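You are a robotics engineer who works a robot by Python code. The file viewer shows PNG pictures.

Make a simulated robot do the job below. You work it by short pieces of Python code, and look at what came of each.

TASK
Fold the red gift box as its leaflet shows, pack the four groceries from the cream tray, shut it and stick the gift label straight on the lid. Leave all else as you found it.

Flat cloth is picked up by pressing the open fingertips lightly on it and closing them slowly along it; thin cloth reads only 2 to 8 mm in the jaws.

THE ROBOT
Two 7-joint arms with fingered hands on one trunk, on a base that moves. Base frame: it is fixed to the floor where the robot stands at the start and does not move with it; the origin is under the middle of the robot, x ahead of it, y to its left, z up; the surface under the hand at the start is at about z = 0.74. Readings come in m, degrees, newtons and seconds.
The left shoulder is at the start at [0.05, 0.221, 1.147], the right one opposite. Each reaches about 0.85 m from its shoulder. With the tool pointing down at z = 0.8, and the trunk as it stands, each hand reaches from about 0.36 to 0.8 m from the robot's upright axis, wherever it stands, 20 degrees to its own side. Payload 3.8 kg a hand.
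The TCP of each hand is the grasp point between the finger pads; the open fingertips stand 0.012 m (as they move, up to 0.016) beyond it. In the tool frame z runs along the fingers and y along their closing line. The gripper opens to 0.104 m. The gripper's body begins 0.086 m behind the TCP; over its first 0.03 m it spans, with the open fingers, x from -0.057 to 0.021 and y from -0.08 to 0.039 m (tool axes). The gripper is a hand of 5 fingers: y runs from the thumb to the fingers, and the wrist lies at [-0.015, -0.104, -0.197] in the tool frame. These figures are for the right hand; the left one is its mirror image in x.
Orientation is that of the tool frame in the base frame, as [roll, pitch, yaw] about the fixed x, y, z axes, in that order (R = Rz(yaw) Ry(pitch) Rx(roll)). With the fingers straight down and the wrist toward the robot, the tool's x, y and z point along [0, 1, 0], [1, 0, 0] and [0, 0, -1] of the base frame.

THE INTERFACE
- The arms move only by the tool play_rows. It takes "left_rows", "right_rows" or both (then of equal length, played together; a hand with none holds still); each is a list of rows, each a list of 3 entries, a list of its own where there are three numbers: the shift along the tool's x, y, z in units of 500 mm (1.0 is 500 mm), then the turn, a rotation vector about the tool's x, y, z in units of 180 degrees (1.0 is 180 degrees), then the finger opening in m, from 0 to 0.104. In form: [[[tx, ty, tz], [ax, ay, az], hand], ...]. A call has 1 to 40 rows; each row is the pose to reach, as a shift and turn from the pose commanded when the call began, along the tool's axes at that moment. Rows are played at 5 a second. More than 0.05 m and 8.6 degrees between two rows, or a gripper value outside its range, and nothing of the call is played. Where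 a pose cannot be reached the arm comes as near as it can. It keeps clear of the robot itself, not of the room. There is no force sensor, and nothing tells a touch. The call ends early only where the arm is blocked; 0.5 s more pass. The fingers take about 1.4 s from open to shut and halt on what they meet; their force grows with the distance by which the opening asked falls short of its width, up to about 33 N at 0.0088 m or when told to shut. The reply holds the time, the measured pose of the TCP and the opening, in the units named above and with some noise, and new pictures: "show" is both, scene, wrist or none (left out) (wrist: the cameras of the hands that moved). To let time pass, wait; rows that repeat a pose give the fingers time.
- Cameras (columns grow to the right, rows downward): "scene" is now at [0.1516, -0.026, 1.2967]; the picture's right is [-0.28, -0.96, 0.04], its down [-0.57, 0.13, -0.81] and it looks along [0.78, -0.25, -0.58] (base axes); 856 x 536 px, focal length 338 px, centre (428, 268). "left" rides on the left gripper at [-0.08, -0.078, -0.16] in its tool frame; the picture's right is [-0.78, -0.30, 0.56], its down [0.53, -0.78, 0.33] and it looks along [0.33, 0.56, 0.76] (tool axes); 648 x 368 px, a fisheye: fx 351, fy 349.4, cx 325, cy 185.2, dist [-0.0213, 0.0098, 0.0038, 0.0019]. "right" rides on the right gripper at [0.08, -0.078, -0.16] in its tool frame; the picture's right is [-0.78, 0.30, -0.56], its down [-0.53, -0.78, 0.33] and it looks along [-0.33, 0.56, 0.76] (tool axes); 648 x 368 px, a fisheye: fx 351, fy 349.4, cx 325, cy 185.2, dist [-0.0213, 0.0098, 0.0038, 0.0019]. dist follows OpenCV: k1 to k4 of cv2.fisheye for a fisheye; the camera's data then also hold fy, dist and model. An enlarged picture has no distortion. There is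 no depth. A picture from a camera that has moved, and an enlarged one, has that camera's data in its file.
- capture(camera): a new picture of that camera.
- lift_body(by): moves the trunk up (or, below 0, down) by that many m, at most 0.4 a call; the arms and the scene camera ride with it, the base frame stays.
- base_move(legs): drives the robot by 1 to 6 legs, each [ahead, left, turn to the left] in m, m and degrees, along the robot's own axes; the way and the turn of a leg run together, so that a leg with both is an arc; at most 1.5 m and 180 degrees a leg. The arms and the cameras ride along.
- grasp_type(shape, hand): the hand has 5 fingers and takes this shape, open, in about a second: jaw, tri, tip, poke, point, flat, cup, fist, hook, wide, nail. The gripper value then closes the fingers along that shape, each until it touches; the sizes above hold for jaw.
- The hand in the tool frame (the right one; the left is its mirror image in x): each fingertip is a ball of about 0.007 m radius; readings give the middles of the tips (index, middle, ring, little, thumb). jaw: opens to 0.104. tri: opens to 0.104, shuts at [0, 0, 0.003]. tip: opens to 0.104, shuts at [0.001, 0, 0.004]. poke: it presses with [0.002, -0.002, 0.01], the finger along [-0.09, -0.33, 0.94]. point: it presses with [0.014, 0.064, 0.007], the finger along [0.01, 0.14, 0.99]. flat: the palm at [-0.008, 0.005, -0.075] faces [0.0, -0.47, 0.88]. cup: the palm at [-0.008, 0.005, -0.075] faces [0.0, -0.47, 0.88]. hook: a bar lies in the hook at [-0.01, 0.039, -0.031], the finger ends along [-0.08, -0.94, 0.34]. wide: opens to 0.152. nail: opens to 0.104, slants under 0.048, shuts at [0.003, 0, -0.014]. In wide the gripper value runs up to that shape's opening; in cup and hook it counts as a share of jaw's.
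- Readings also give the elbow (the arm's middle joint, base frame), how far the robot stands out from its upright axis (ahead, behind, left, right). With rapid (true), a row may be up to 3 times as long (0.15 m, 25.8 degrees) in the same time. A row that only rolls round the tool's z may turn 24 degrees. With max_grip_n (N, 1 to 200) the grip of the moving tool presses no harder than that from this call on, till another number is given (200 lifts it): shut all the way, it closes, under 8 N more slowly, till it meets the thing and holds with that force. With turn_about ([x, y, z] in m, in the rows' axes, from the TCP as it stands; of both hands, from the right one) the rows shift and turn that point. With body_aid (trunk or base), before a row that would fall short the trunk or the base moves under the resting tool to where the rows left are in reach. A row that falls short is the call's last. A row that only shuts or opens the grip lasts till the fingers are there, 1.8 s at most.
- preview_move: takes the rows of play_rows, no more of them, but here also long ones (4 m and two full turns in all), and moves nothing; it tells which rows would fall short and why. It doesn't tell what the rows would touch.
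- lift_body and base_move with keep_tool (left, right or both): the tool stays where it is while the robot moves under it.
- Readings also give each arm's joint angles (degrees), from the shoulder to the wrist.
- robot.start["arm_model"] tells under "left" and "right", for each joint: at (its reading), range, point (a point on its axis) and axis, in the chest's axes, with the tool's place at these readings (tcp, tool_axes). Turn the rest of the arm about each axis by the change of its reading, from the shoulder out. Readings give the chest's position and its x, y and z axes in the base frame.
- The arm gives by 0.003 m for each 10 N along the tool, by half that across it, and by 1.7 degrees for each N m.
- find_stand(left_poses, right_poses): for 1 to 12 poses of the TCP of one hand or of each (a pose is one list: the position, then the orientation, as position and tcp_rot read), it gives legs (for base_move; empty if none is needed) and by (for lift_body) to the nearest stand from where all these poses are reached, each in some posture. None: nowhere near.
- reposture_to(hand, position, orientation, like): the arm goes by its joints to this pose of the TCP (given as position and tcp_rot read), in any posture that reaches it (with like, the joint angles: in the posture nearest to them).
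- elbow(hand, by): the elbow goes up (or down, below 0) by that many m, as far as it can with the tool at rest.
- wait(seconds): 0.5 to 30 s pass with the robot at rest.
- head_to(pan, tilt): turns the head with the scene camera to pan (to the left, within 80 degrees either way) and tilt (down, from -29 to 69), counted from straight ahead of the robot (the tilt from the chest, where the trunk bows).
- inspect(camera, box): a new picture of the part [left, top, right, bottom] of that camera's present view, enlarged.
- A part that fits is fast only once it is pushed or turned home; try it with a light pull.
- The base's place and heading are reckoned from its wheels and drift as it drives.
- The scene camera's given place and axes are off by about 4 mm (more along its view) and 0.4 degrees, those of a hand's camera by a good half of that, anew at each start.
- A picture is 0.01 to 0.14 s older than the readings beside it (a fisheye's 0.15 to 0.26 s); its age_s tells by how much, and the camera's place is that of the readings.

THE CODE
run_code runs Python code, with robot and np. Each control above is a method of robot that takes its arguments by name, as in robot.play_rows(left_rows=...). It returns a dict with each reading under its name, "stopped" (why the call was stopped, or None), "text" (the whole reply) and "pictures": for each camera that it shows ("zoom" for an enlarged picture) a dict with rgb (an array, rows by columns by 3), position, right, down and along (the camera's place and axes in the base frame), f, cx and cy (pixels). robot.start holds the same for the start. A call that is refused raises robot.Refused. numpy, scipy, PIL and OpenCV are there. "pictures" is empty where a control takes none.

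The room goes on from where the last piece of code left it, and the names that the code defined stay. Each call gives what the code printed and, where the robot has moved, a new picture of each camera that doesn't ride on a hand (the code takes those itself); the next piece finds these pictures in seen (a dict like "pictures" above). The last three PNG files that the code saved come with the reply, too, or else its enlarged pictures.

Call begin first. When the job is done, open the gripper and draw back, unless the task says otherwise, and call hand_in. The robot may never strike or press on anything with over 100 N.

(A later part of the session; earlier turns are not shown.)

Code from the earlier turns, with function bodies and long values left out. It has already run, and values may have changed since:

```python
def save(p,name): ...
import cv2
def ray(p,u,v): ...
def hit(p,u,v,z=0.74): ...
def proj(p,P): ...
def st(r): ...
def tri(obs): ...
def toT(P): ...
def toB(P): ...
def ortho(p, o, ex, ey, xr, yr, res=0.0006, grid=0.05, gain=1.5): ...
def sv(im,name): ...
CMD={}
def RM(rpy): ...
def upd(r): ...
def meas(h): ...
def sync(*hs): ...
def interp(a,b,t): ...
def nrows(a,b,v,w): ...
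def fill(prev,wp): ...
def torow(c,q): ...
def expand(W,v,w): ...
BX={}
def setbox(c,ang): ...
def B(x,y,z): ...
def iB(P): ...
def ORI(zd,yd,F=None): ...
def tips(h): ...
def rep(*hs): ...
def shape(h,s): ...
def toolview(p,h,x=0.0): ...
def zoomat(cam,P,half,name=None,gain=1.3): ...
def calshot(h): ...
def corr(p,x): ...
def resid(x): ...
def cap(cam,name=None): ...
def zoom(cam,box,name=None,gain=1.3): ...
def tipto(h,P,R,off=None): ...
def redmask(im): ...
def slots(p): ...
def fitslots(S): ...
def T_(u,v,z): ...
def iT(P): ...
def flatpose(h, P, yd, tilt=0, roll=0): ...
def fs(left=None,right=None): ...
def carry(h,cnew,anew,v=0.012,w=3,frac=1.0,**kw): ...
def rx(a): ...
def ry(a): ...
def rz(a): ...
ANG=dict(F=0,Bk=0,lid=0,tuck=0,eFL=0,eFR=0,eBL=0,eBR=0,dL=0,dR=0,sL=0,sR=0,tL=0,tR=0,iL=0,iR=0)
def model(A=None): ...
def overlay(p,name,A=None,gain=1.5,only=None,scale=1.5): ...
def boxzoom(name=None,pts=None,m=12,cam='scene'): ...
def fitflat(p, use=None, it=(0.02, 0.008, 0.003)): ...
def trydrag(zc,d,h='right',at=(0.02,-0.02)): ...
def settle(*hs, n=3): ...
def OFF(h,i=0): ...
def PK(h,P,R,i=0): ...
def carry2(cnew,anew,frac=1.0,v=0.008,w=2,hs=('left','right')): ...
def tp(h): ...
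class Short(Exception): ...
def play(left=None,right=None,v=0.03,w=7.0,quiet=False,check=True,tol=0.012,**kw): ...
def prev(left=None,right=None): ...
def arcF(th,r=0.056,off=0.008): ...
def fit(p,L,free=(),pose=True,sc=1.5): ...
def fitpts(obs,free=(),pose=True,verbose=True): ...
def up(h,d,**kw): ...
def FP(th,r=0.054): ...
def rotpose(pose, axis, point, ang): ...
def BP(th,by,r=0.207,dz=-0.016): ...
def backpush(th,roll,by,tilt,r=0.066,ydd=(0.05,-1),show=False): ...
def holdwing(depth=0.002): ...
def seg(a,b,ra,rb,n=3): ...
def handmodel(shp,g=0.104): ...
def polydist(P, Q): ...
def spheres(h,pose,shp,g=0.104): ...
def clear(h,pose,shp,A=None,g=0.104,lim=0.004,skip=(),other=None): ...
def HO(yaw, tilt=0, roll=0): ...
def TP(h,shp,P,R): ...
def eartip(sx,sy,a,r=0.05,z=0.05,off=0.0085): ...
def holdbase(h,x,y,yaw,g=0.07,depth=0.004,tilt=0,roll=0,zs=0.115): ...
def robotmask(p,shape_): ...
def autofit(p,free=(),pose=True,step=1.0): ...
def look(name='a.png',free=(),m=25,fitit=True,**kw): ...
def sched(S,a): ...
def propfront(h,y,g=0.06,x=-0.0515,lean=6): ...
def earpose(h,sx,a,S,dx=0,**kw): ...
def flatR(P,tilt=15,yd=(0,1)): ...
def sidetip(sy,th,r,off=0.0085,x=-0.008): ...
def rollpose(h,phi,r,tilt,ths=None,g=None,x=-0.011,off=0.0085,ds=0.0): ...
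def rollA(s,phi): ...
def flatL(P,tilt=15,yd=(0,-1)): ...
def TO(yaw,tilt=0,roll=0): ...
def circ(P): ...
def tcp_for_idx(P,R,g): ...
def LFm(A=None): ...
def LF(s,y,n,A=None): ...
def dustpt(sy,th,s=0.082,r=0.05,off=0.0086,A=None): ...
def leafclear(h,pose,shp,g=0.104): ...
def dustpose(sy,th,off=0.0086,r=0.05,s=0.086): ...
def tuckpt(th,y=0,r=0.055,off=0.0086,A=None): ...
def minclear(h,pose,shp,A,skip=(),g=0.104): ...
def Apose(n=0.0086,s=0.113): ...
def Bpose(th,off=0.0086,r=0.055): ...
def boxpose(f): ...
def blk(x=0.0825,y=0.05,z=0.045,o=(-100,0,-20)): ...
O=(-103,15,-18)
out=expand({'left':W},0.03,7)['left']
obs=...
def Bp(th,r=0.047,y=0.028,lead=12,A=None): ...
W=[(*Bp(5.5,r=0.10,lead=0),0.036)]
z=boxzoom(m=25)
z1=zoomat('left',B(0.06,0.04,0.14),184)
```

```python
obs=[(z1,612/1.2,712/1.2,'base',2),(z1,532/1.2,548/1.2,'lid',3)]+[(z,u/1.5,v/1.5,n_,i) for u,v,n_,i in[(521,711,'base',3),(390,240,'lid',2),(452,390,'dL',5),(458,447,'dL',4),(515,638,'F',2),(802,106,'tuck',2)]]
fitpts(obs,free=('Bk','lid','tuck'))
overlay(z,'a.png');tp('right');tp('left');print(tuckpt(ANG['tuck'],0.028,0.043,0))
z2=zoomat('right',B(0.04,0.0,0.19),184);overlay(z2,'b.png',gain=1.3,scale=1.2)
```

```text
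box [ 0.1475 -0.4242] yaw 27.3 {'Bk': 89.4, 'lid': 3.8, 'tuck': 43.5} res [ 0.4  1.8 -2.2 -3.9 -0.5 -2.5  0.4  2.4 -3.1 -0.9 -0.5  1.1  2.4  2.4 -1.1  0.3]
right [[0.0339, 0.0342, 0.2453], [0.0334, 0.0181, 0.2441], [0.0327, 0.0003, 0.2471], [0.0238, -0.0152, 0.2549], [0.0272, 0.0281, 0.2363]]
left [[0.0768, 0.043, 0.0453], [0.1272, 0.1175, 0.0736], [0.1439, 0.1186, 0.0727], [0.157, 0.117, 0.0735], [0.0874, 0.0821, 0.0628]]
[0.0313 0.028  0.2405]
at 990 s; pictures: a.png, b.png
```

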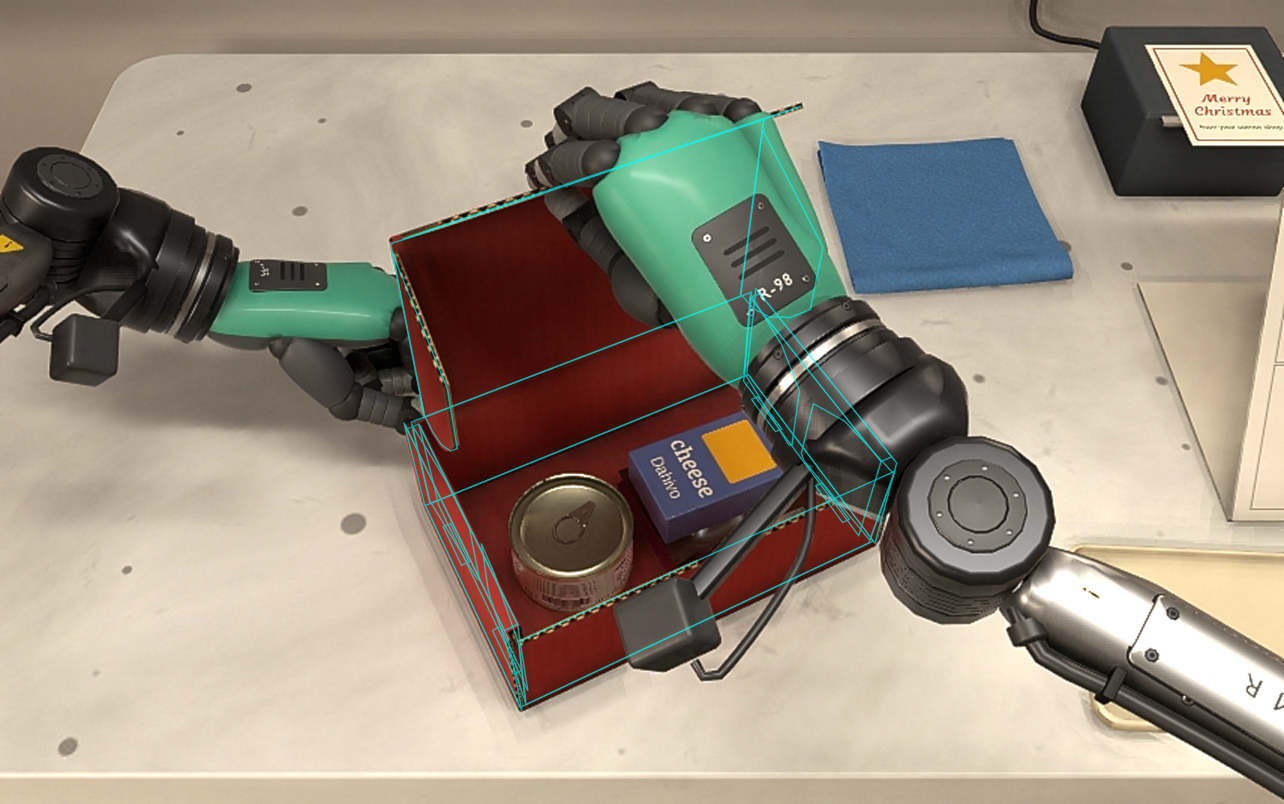

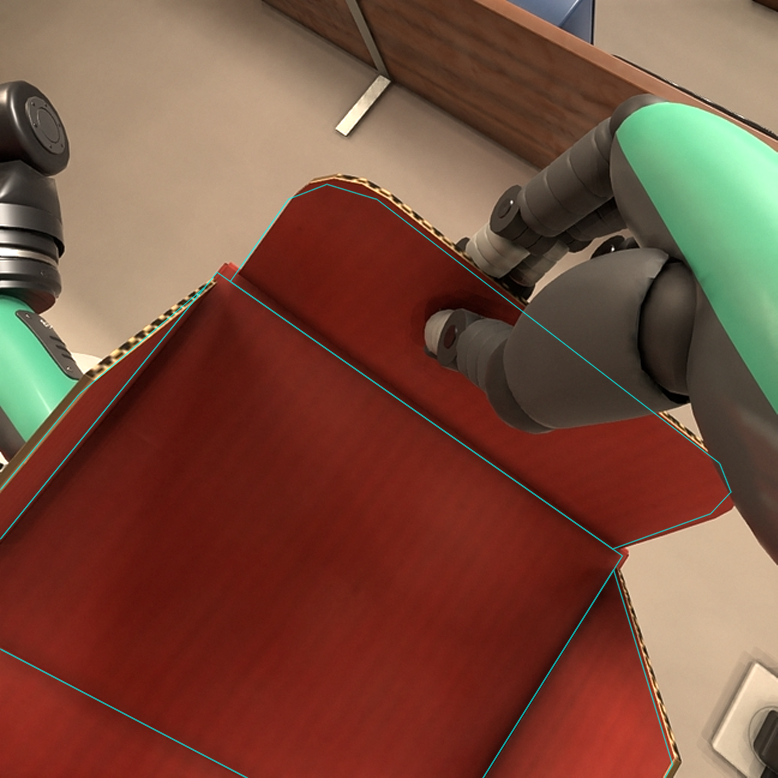

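```python
P0,R0_,_=CMD['right'];th0=44.5;Cc=B(*LF(0.1345,0,0))
def arc(th):
    Q=BX['R']@ry(-(th-th0))@BX['R'].T
    Q2=BX['R']@ry(np.interp(th,[70,97],[0,14]))@BX['R'].T
    return (Cc+Q@(P0-Cc),Q2@Q@R0_)
print(clear('right',arc(97),'jaw',A={'tuck':97},g=0.003,lim=0.012,other=('left',meas('left'),'point')),iB(arc(97)[0]+arc(97)[1]@[-0.015,-0.104,-0.197]))
play(right=[arc(th) for th in np.arange(49,97.1,4)],v=0.006,w=4.2,tol=0.02)
ANG['tuck']=95
z=boxzoom(m=25);z2=zoomat('right',B(0.04,0.0,0.19),184);tp('right')
play(right=[arc(th) for th in(90,83,76,70)],v=0.008,w=6,tol=0.02,quiet=True)
play(right=[(None,None,0.05)],quiet=True);upd(robot.wait(seconds=0.8))
overlay(z,'a.png');overlay(z2,'b.png',gain=1.3,scale=1.2)
ANG['tuck']=68
z2=zoomat('right',B(0.04,0.0,0.19),184);overlay(z2,'c.png',gain=1.3,scale=1.2)
```

```text
['flange-F 3', 'idx-tuck -0', 'mid-tuck 2', 'ring-tuck 4', 'lit-tuck 5', 'thumb-tuck -0'] [-0.1459 -0.0206  0.0603]
right box [0.0188 0.0264 0.2058] err [-0.0002 -0.      0.0026] rot 0.4 g 0.0 j [36.0, 21.0, -70.0, 70.2, -135.5, -73.0, 158.2] elb [-0.4231 -0.1189  0.2119]
right [[0.0218, 0.0355, 0.2102], [0.0226, 0.0141, 0.2116], [0.0192, -0.0001, 0.2119], [0.0079, -0.0158, 0.212], [0.0224, 0.027, 0.2003]]
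at 999 s; pictures: scene, a.png, b.png, c.png
```

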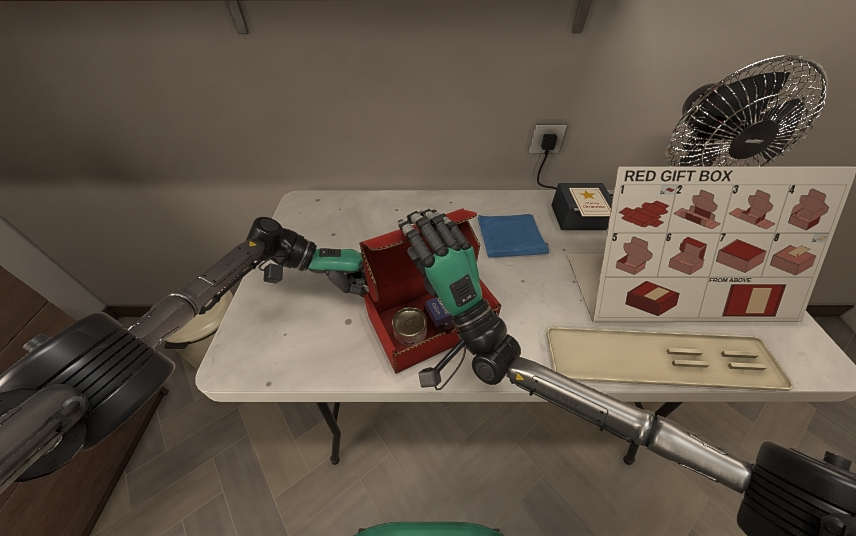

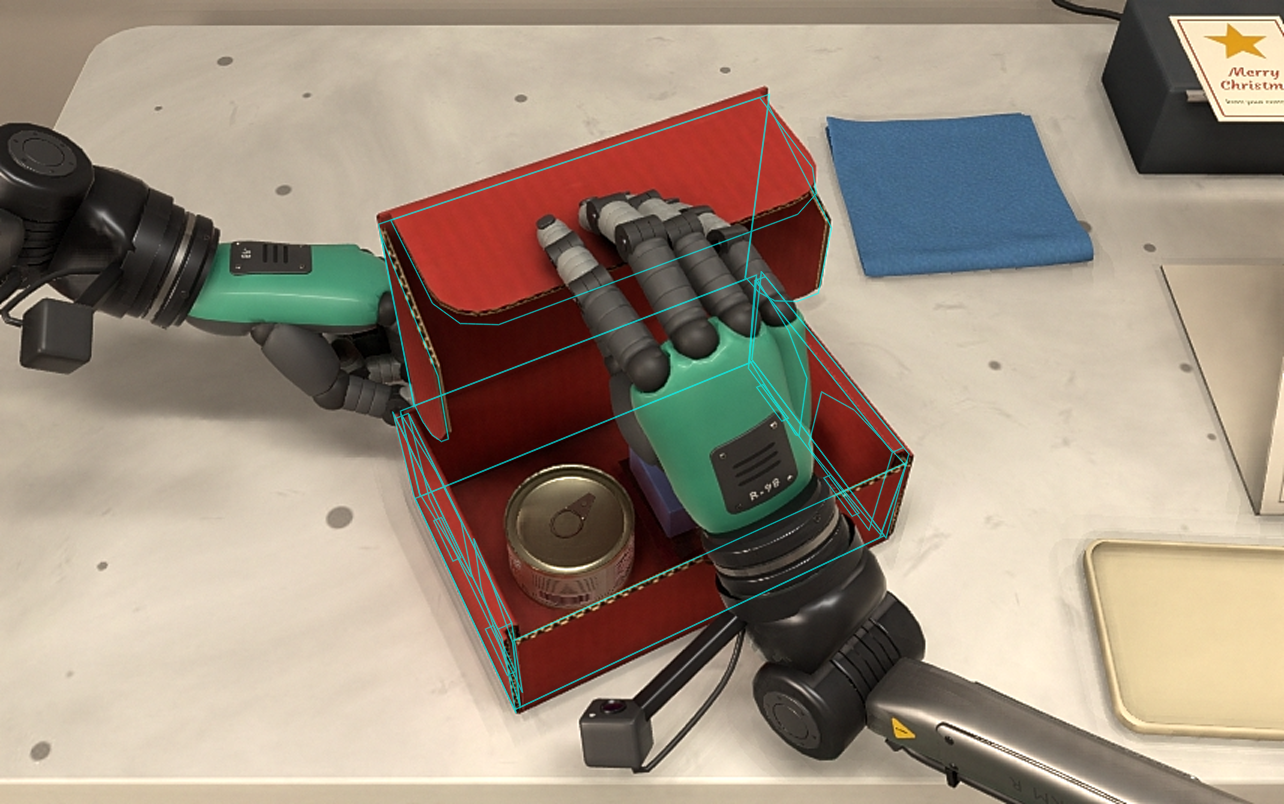

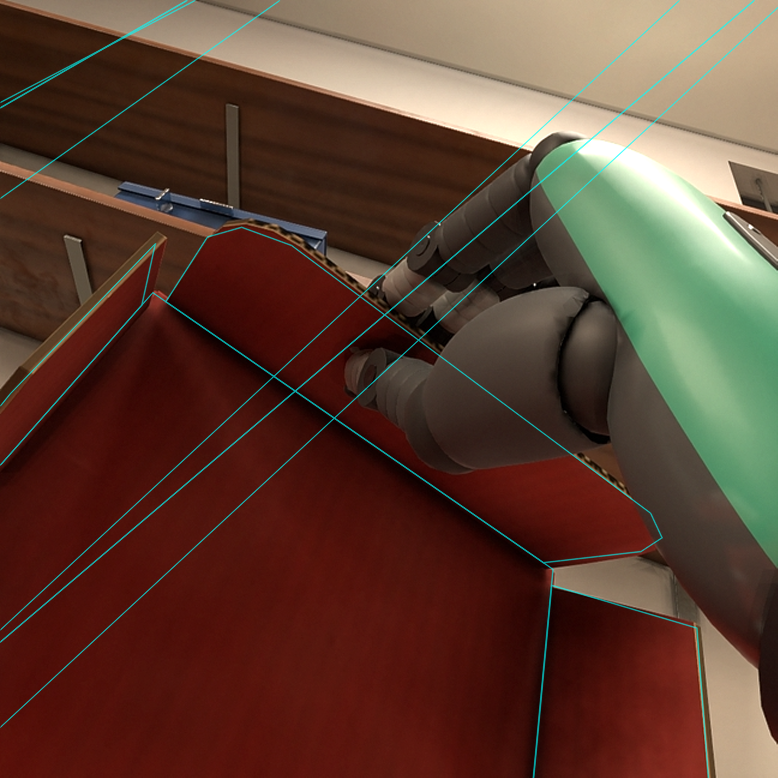

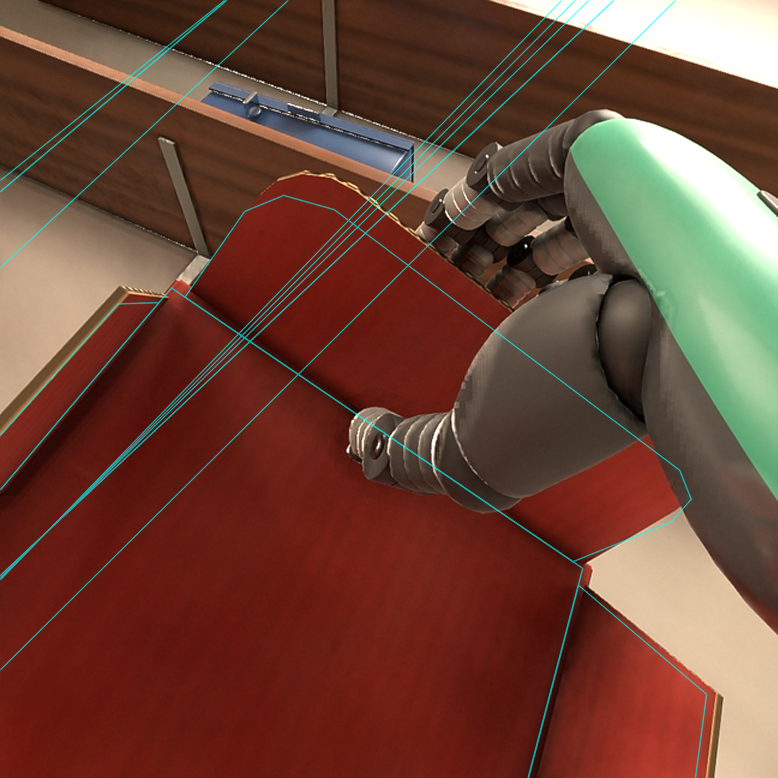

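```python
p,R,g=CMD['right']
play(right=[(p-R[:,2]*0.05+[0,0,0.015],R)],v=0.015,quiet=True)
play(right=[(B(-0.09,-0.06,0.27),HO(0,40))],v=0.025,w=6,quiet=True)
rep('right')
ANG['tuck']=60
z=look('a.png',free=())
z2=zoomat('right',B(0.04,0.0,0.16),184);overlay(z2,'b.png',gain=1.3,scale=1.2)
```

```text
right box [-0.091  -0.061   0.2705] err [-0.001  -0.001   0.0005] rot 0.3 g 0.0486 j [38.6, 70.8, -52.9, 141.3, -1.5, -39.5, 70.9] elb [-0.5764 -0.2498  0.3592]
shift [-0.0006 -0.0009] dyaw 0.3 box [ 0.1474 -0.4253] yaw 27.7 {}
at 1002 s; pictures: scene, a.png, b.png
```

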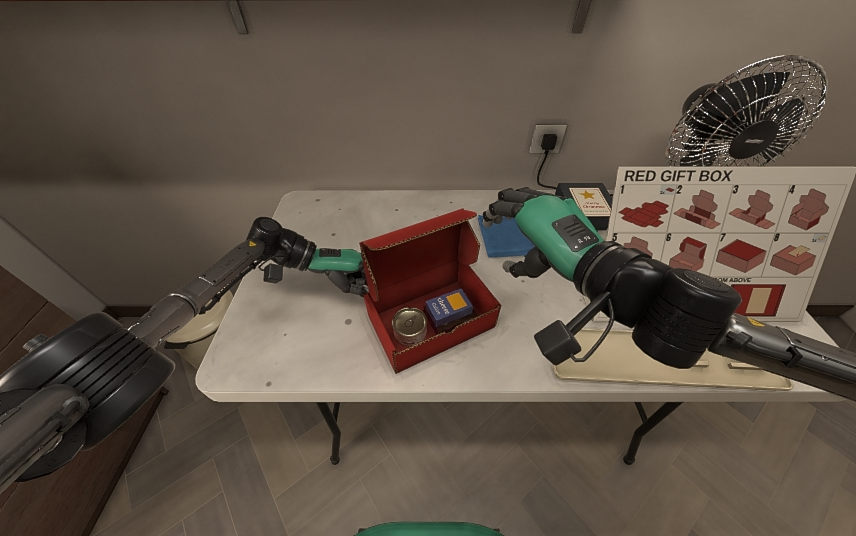

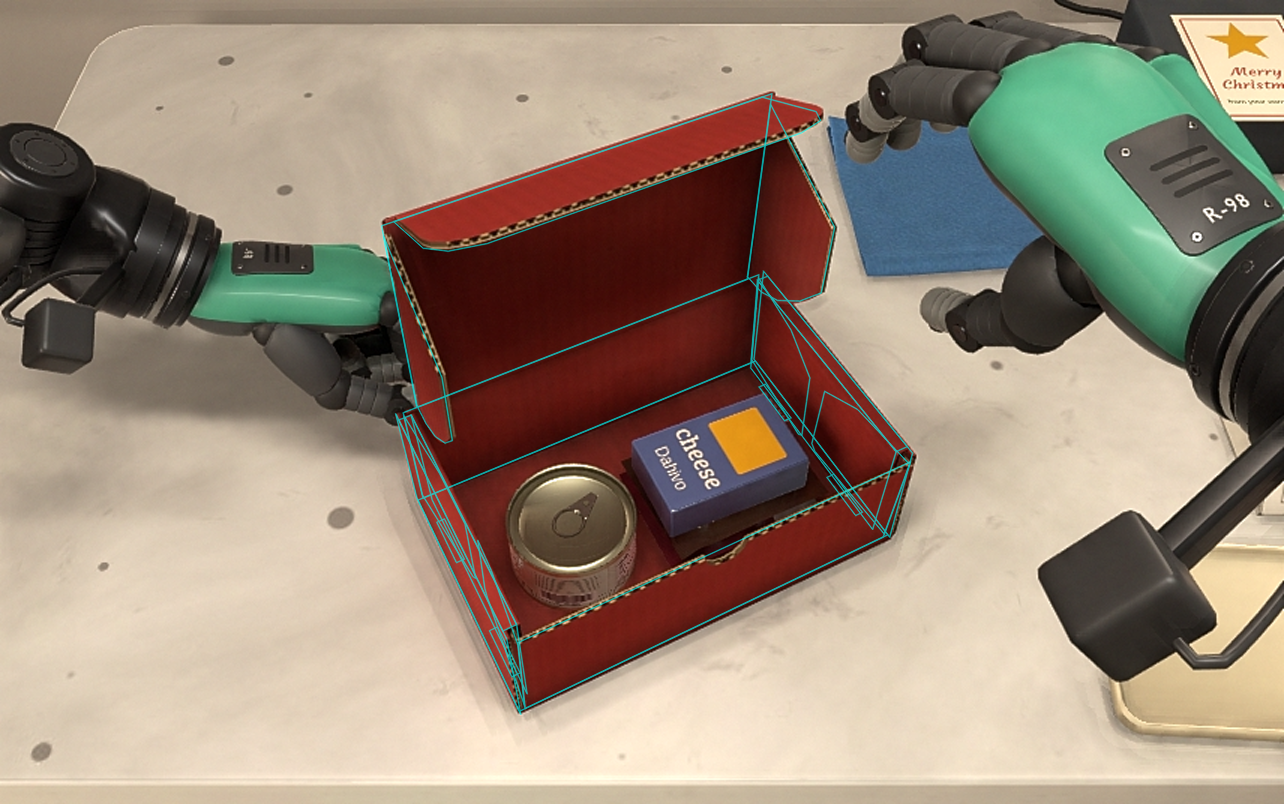

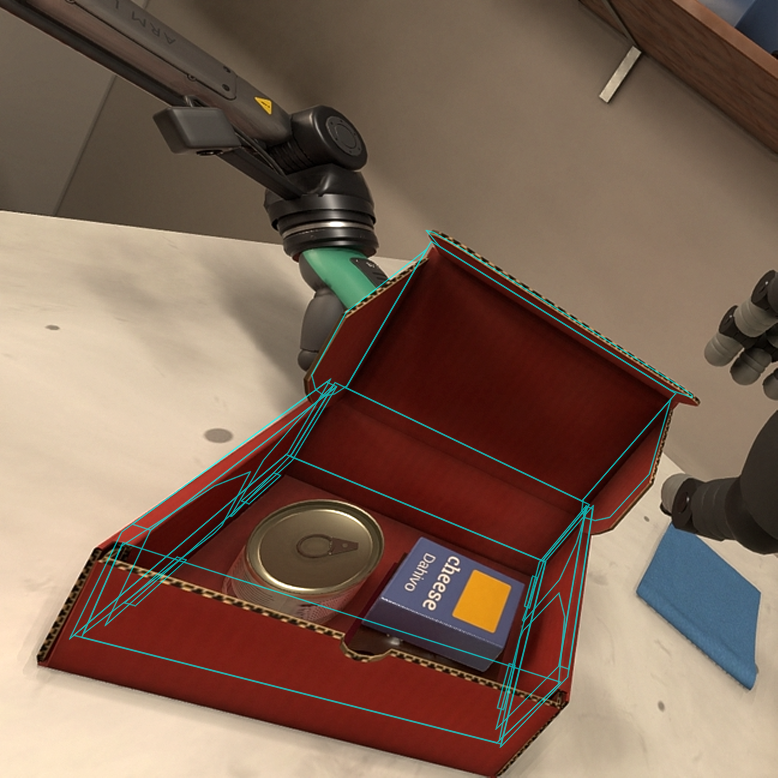

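```python
ANG['tuck']=58
GJ=0.054;RT=0.042;YT=0.04
def Aof(e,th): return {'lid':180-ANG['Bk']-e,'tuck':th}
def Cpose(e,th,gap=0.002,off=0.0085,tmin=0,r=None):
    A=Aof(e,th);T=tuckpt(th,YT,r or RT,off,A);o,es,en=LFm(A);D=GJ+0.014
    # outer normal of the lid is -en ; finger centre must be 0.0085+gap outside
    h=-(T-o)@en;sn=np.clip((0.0085+gap-h)/D,-1,1);tau=max(np.degrees(np.arcsin(sn))-e,tmin)
    R=HO(0,tau);return (B(*T)-R@np.array([0,-D/2,0.003]),R)
E0=180-ANG['Bk']-ANG['lid'];print(E0)
PATH1=[(E0,58),(80,62),(72,65),(64,67),(56,69)]
PATH2=[(50,71),(46,76),(43,82),(40.5,89),(38.5,96),(36.5,102),(35,105)]
PATH3=[(32,105),(29,104),(26,102),(24,100)]
for e,th in PATH1+PATH2+PATH3:
    ps=Cpose(e,th);A=Aof(e,th)
    print(round(e),th,'tip',tuckpt(th,0,0.0695,0,A)[[0,2]].round(4),'tilt %.0f'%np.degrees(np.arcsin(ps[1][2,1])),clear('right',ps,'jaw',A=A,g=GJ,lim=0.006,other=('left',meas('left'),'point')))
W=[(B(-0.04,0.0,0.31),HO(0,15),GJ),Cpose(E0,58,off=0.045),Cpose(E0,58,off=0.02)]
print(prev(right=W+[Cpose(*q) for q in PATH1+PATH2+PATH3]))
```

```text
86.81600887056996
87 58 tip [0.0017 0.2445] tilt 0 ['thumb-tuck 1']
80 62 tip [-0.0194  0.2306] tilt 0 ['thumb-tuck 1']
72 65 tip [-0.0405  0.2131] tilt 0 ['thumb-tuck 1']
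64 67 tip [-0.0583  0.1939] tilt 0 ['thumb-tuck 1']
56 69 tip [-0.0729  0.1726] tilt 0 ['thumb-tuck 1']
50 71 tip [-0.0813  0.1548] tilt 0 ['thumb-tuck 1']
46 76 tip [-0.0836  0.1387] tilt 0 ['idx-lid 2', 'mid-lid 2', 'ring-lid 4', 'thumb-tuck 1']
43 82 tip [-0.0823  0.1247] tilt 5 ['idx-lid 2', 'mid-lid 2', 'ring-lid 4', 'thumb-tuck 1']
40 89 tip [-0.0783  0.112 ] tilt 10 ['idx-lid 2', 'mid-lid 2', 'ring-lid 4', 'thumb-tuck 1']
38 96 tip [-0.0725  0.1018] tilt 13 ['idx-lid 2', 'mid-lid 2', 'ring-lid 4', 'thumb-tuck 1']
36 102 tip [-0.0669  0.0935] tilt 15 ['idx-lid 2', 'mid-lid 2', 'ring-lid 4', 'thumb-tuck 0']
35 105 tip [-0.0639  0.0885] tilt 17 ['idx-lid 2', 'mid-lid 2', 'ring-lid 4', 'thumb-tuck 0']
32 105 tip [-0.0643  0.0815] tilt 20 ['idx-lid 2', 'mid-lid 2', 'ring-lid 4', 'thumb-tuck 0']
29 104 tip [-0.0656  0.0748] tilt 23 ['idx-lid 2', 'mid-lid 2', 'ring-lid 4', 'thumb-tuck 0']
26 102 tip [-0.0676  0.0682] tilt 26 ['idx-lid 2', 'mid-lid 2', 'ring-lid 4', 'thumb-tuck 0']
24 100 tip [-0.0696  0.064 ] tilt 28 ['idx-lid 2', 'mid-lid 2', 'ring-lid 4', 'thumb-tuck 0']
every row is in reach
at 1002 s; pictures: scene
```

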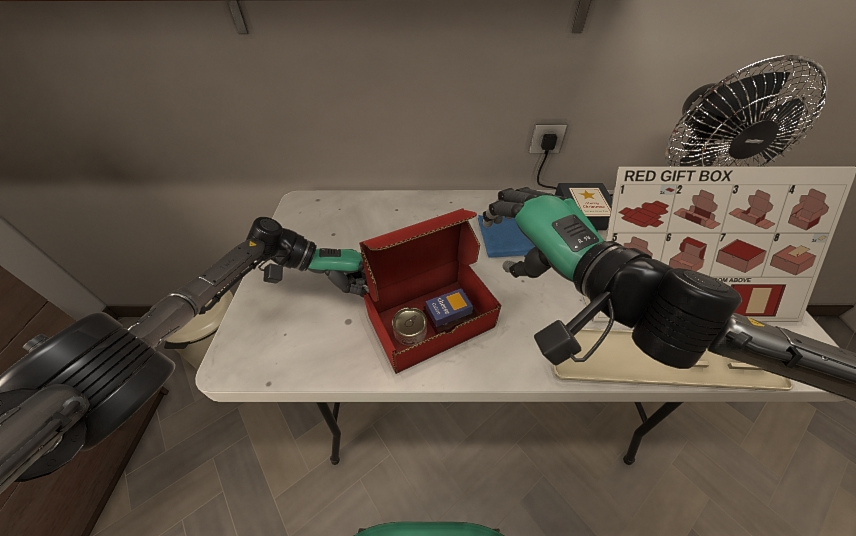

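```python
play(right=W[:2],v=0.025,w=6,quiet=True);settle('right',n=2)
play(right=[W[2]]+[Cpose(*q) for q in PATH1[:4]],v=0.006,w=3,tol=0.02);tp('right')
ANG.update(Aof(64,67))
z=boxzoom(m=25);overlay(z,'a.png')
z1=zoomat('left',B(0.05,0.08,0.09),110);overlay(z1,'b.png',gain=1.3,scale=1.2)
```

```text
right box [0.0017 0.0393 0.208 ] err [-0.001  -0.0007  0.0011] rot 0.4 g 0.0541 j [68.7, 25.9, -68.1, 105.6, 43.3, -77.8, 43.8] elb [-0.3489 -0.1805  0.3337]
right [[0.0361, 0.0448, 0.2038], [0.0364, 0.0278, 0.2044], [0.0354, 0.0109, 0.2082], [0.0388, -0.0022, 0.2195], [-0.0329, 0.0393, 0.2052]]
at 1010 s; pictures: scene, a.png, b.png
```

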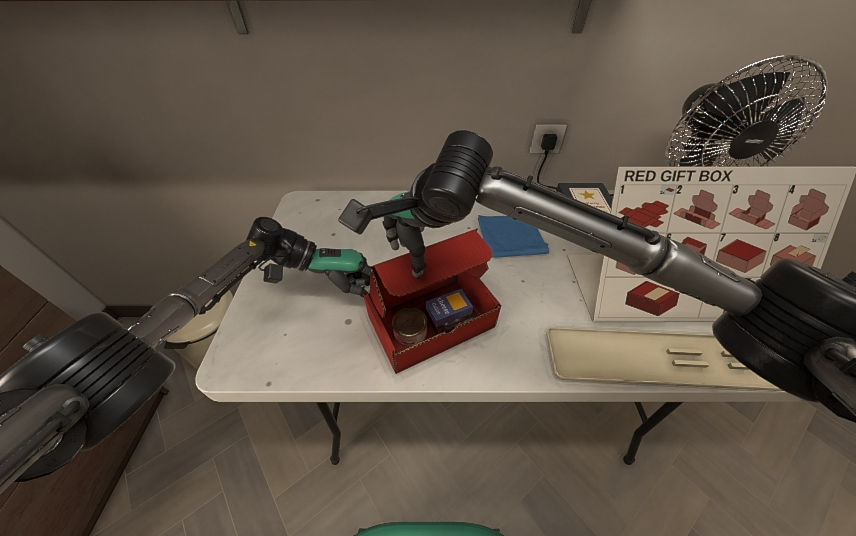

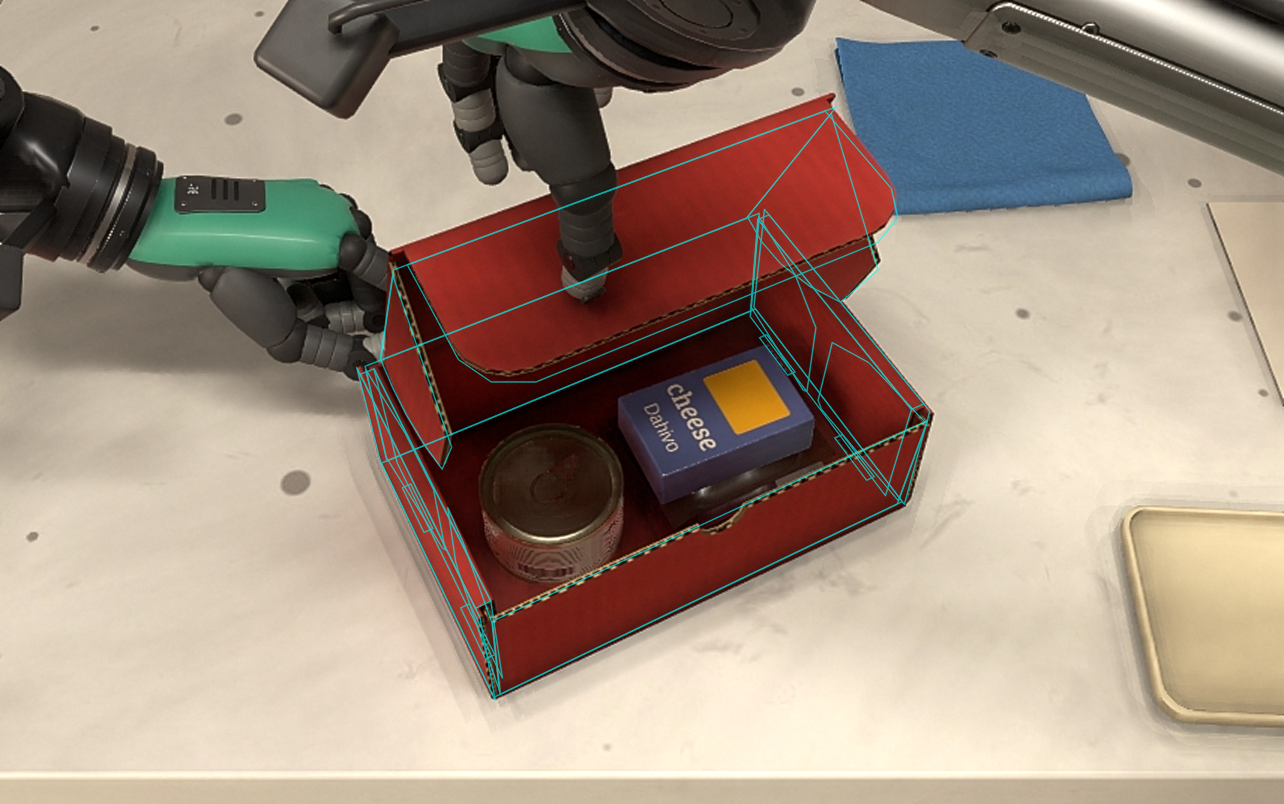

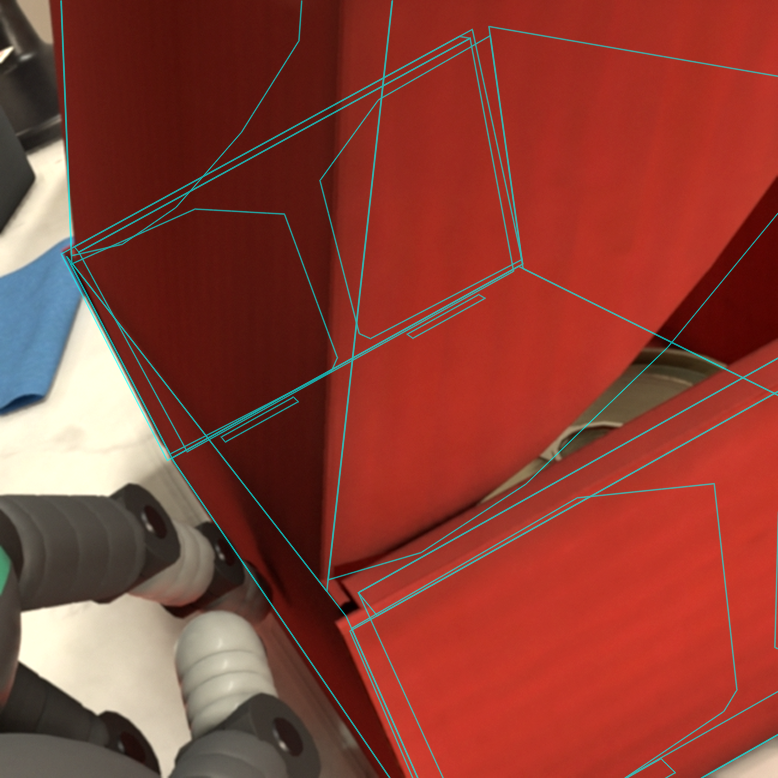

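```python
fit(z,[(495,698,'base',3),(905,504,'base',0),(390,254,'lid',2),(831,96,'lid',1),(489,375,'tuck',5),(893,212,'tuck',2),(879,262,'dR',4),(443,462,'dL',4)],free=('lid','tuck'),pose=False)
play(right=[Cpose(*q) for q in [(56,69),(50,71)]],v=0.005,w=3,tol=0.02);tp('right')
ANG.update(Aof(52,73))
z=boxzoom(m=25);overlay(z,'a.png')
z1=zoomat('left',B(0.05,0.08,0.09),110);sv(cv2.resize(np.clip(z1['rgb']*1.3,0,255).astype(np.uint8),None,fx=1.2,fy=1.2),'b.png')
z3=zoomat('scene',B(0.02,-0.09,0.09),25,'c.png',gain=2)
```

```text
box [ 0.1474 -0.4253] yaw 27.7 {'lid': 23.6, 'tuck': 75.2} res [ -0.8  -0.4  -1.8  -1.6  -2.4  -0.2  -1.5  -2.2  -3.3  -1.3  -4.1  -0.2 -26.1  21.3  -2.1  -0.7]
right box [-0.0261  0.0406  0.1778] err [-0.0015  0.0006  0.0022] rot 0.4 g 0.0549 j [65.0, 30.5, -70.6, 111.6, 39.8, -75.8, 46.9] elb [-0.3718 -0.1893  0.321 ]
right [[0.0082, 0.0461, 0.1736], [0.0085, 0.0291, 0.1742], [0.0076, 0.0122, 0.178], [0.011, -0.001, 0.1893], [-0.0607, 0.0405, 0.175]]
at 1012 s; pictures: scene, a.png, b.png, c.png
```

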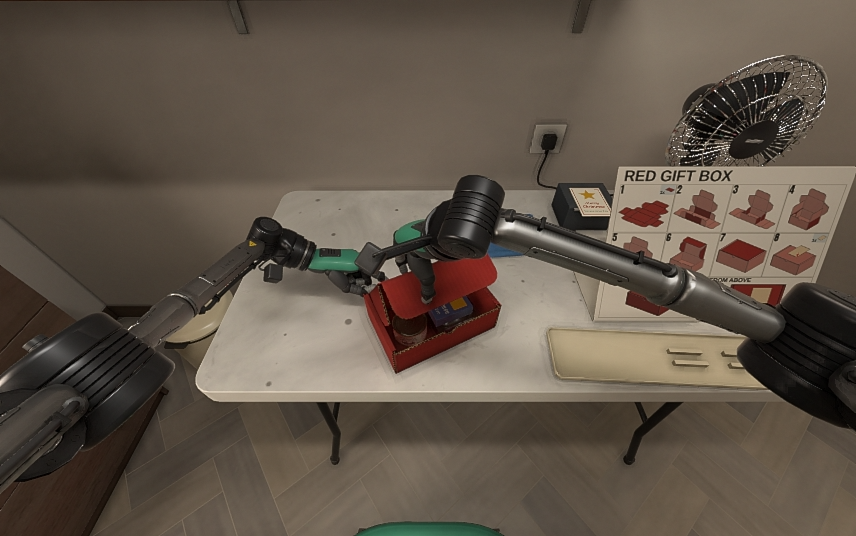

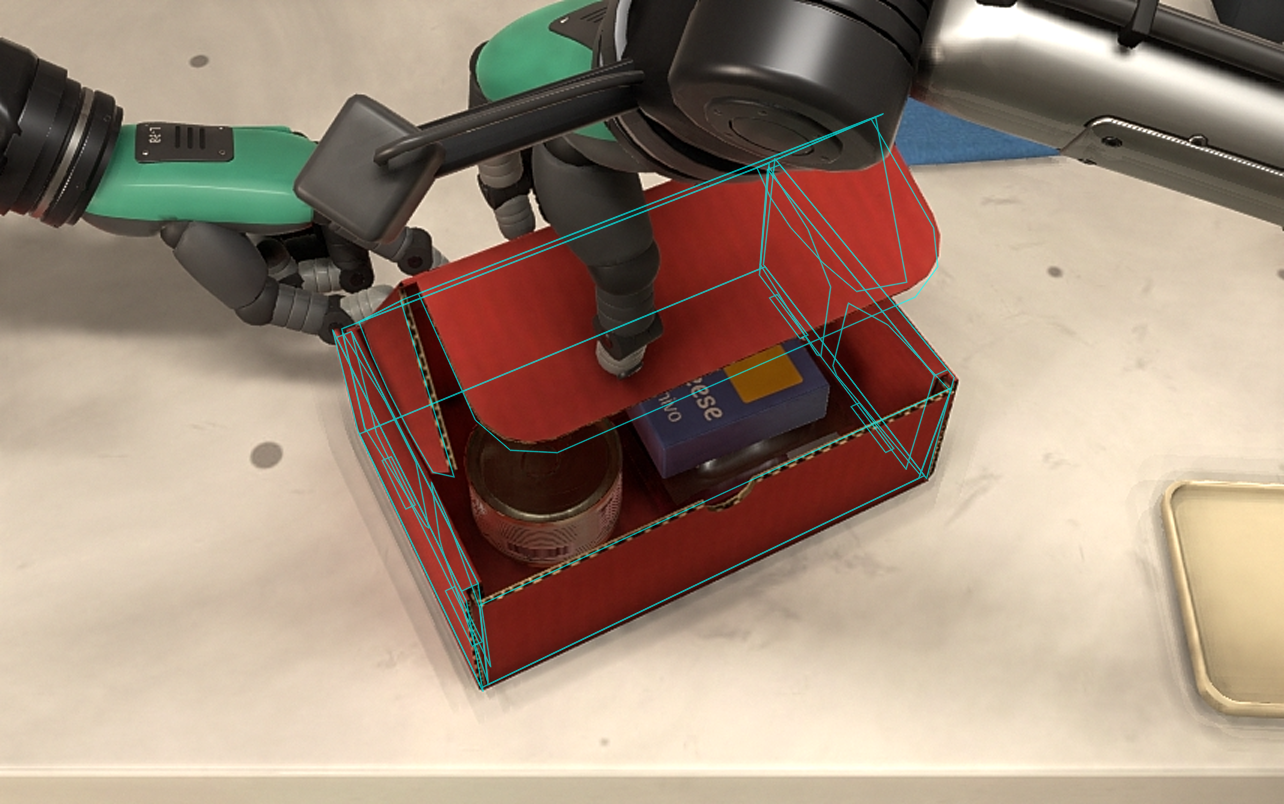

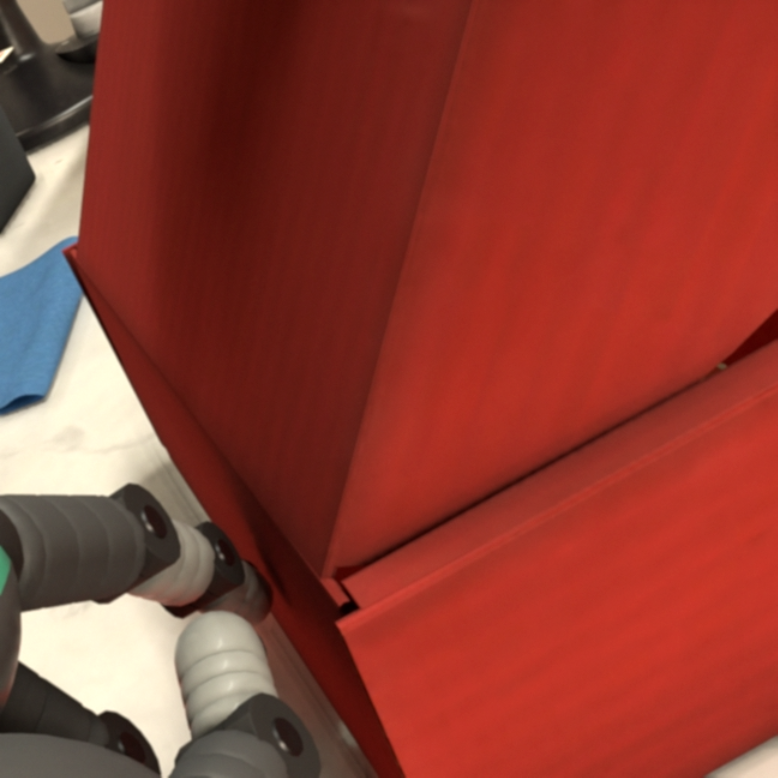

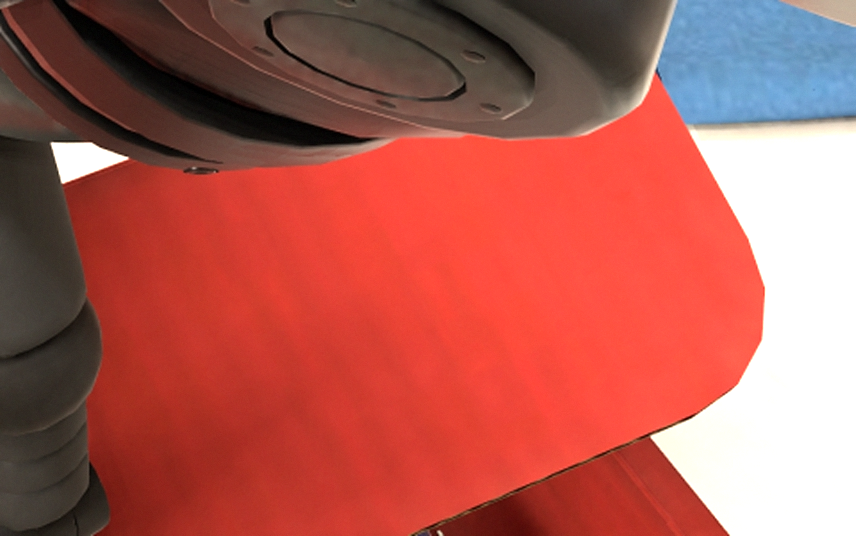

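```python
obs=[(z1,326/1.2,578/1.2,'lid',3)]+[(z,u/1.5,v/1.5,n_,i) for u,v,n_,i in[(401,285,'lid',2),(507,440,'tuck',5),(550,441,'tuck',4),(938,240,'tuck',1),(931,264,'tuck',2),(453,472,'dL',5),(481,606,'F',2),(953,382,'F',1)]]
fitpts(obs,free=('lid','tuck','Bk','F'),pose=False)
overlay(z,'a.png')
t=iB(tips('right')[4]);o,es,en=LFm();d=t-LF(0.1345,t[1],0);th=np.radians(ANG['tuck'])
print('e',180-ANG['Bk']-ANG['lid'],'thumb r',d@es*np.cos(th)+d@en*np.sin(th),'off',d@es*np.sin(th)-d@en*np.cos(th),'finger h',-(iB(tips('right')[1])-o)@en)
z2=zoomat('right',B(-0.05,0.03,0.12),130);overlay(z2,'b.png',gain=1.3,scale=1.2)
```

```text
box [ 0.1474 -0.4253] yaw 27.7 {'lid': 36.3, 'tuck': 78.0, 'Bk': 90.2, 'F': 86.4} res [  4.8   8.2  -0.2   4.4  -0.4   3.3   1.9   4.5  -6.2 -11.    0.6  -0.7   0.1  -0.1  -1.4  -1.2  -1.3   3.3]
e 53.53151564715105 thumb r 0.04946849264980416 off 0.011657538365755454 finger h 0.009275724929031408
at 1012 s; pictures: a.png, b.png
```

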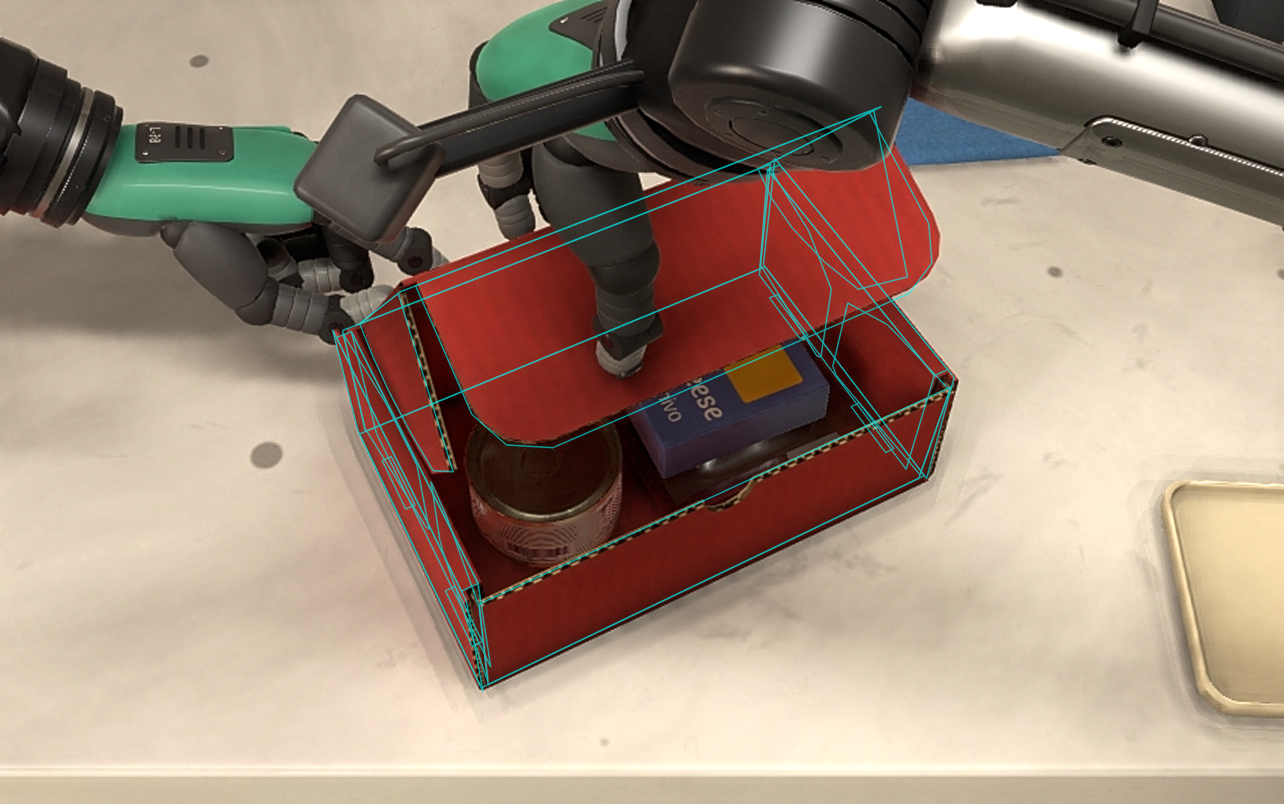

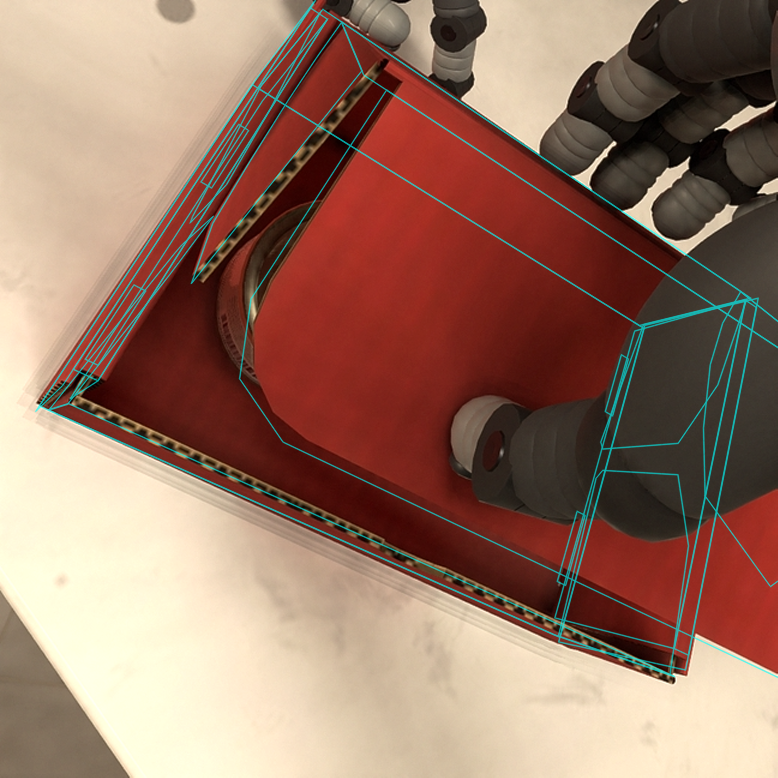

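```python
ANG['Bk']=89.8
P2=[(49,78),(45,83),(42,89),(39.5,96),(37.5,101),(36,105)]
play(right=[Cpose(*q,gap=0.0,r=0.047,off=0.008) for q in P2],v=0.005,w=3,tol=0.02);tp('right');tp('left')
ANG.update(Aof(37,102))
z=boxzoom(m=25);overlay(z,'a.png')
z2=zoomat('right',B(-0.06,0.03,0.10),130);overlay(z2,'b.png',gain=1.3,scale=1.2)
```

```text
right box [-0.0354  0.0405  0.1306] err [-0.0029  0.0005  0.0017] rot 0.6 g 0.0534 j [50.6, 39.1, -74.7, 119.9, 7.2, -57.9, 59.1] elb [-0.4396 -0.1981  0.2811]
right [[-0.0016, 0.0462, 0.1382], [-0.0015, 0.0292, 0.1389], [-0.0036, 0.0123, 0.1422], [-0.0041, -0.0008, 0.154], [-0.0671, 0.0402, 0.1163]]
left [[0.0773, 0.046, 0.045], [0.1279, 0.1179, 0.0727], [0.1446, 0.1187, 0.0718], [0.1576, 0.117, 0.0726], [0.0875, 0.0829, 0.0619]]
at 1015 s; pictures: scene, a.png, b.png
```

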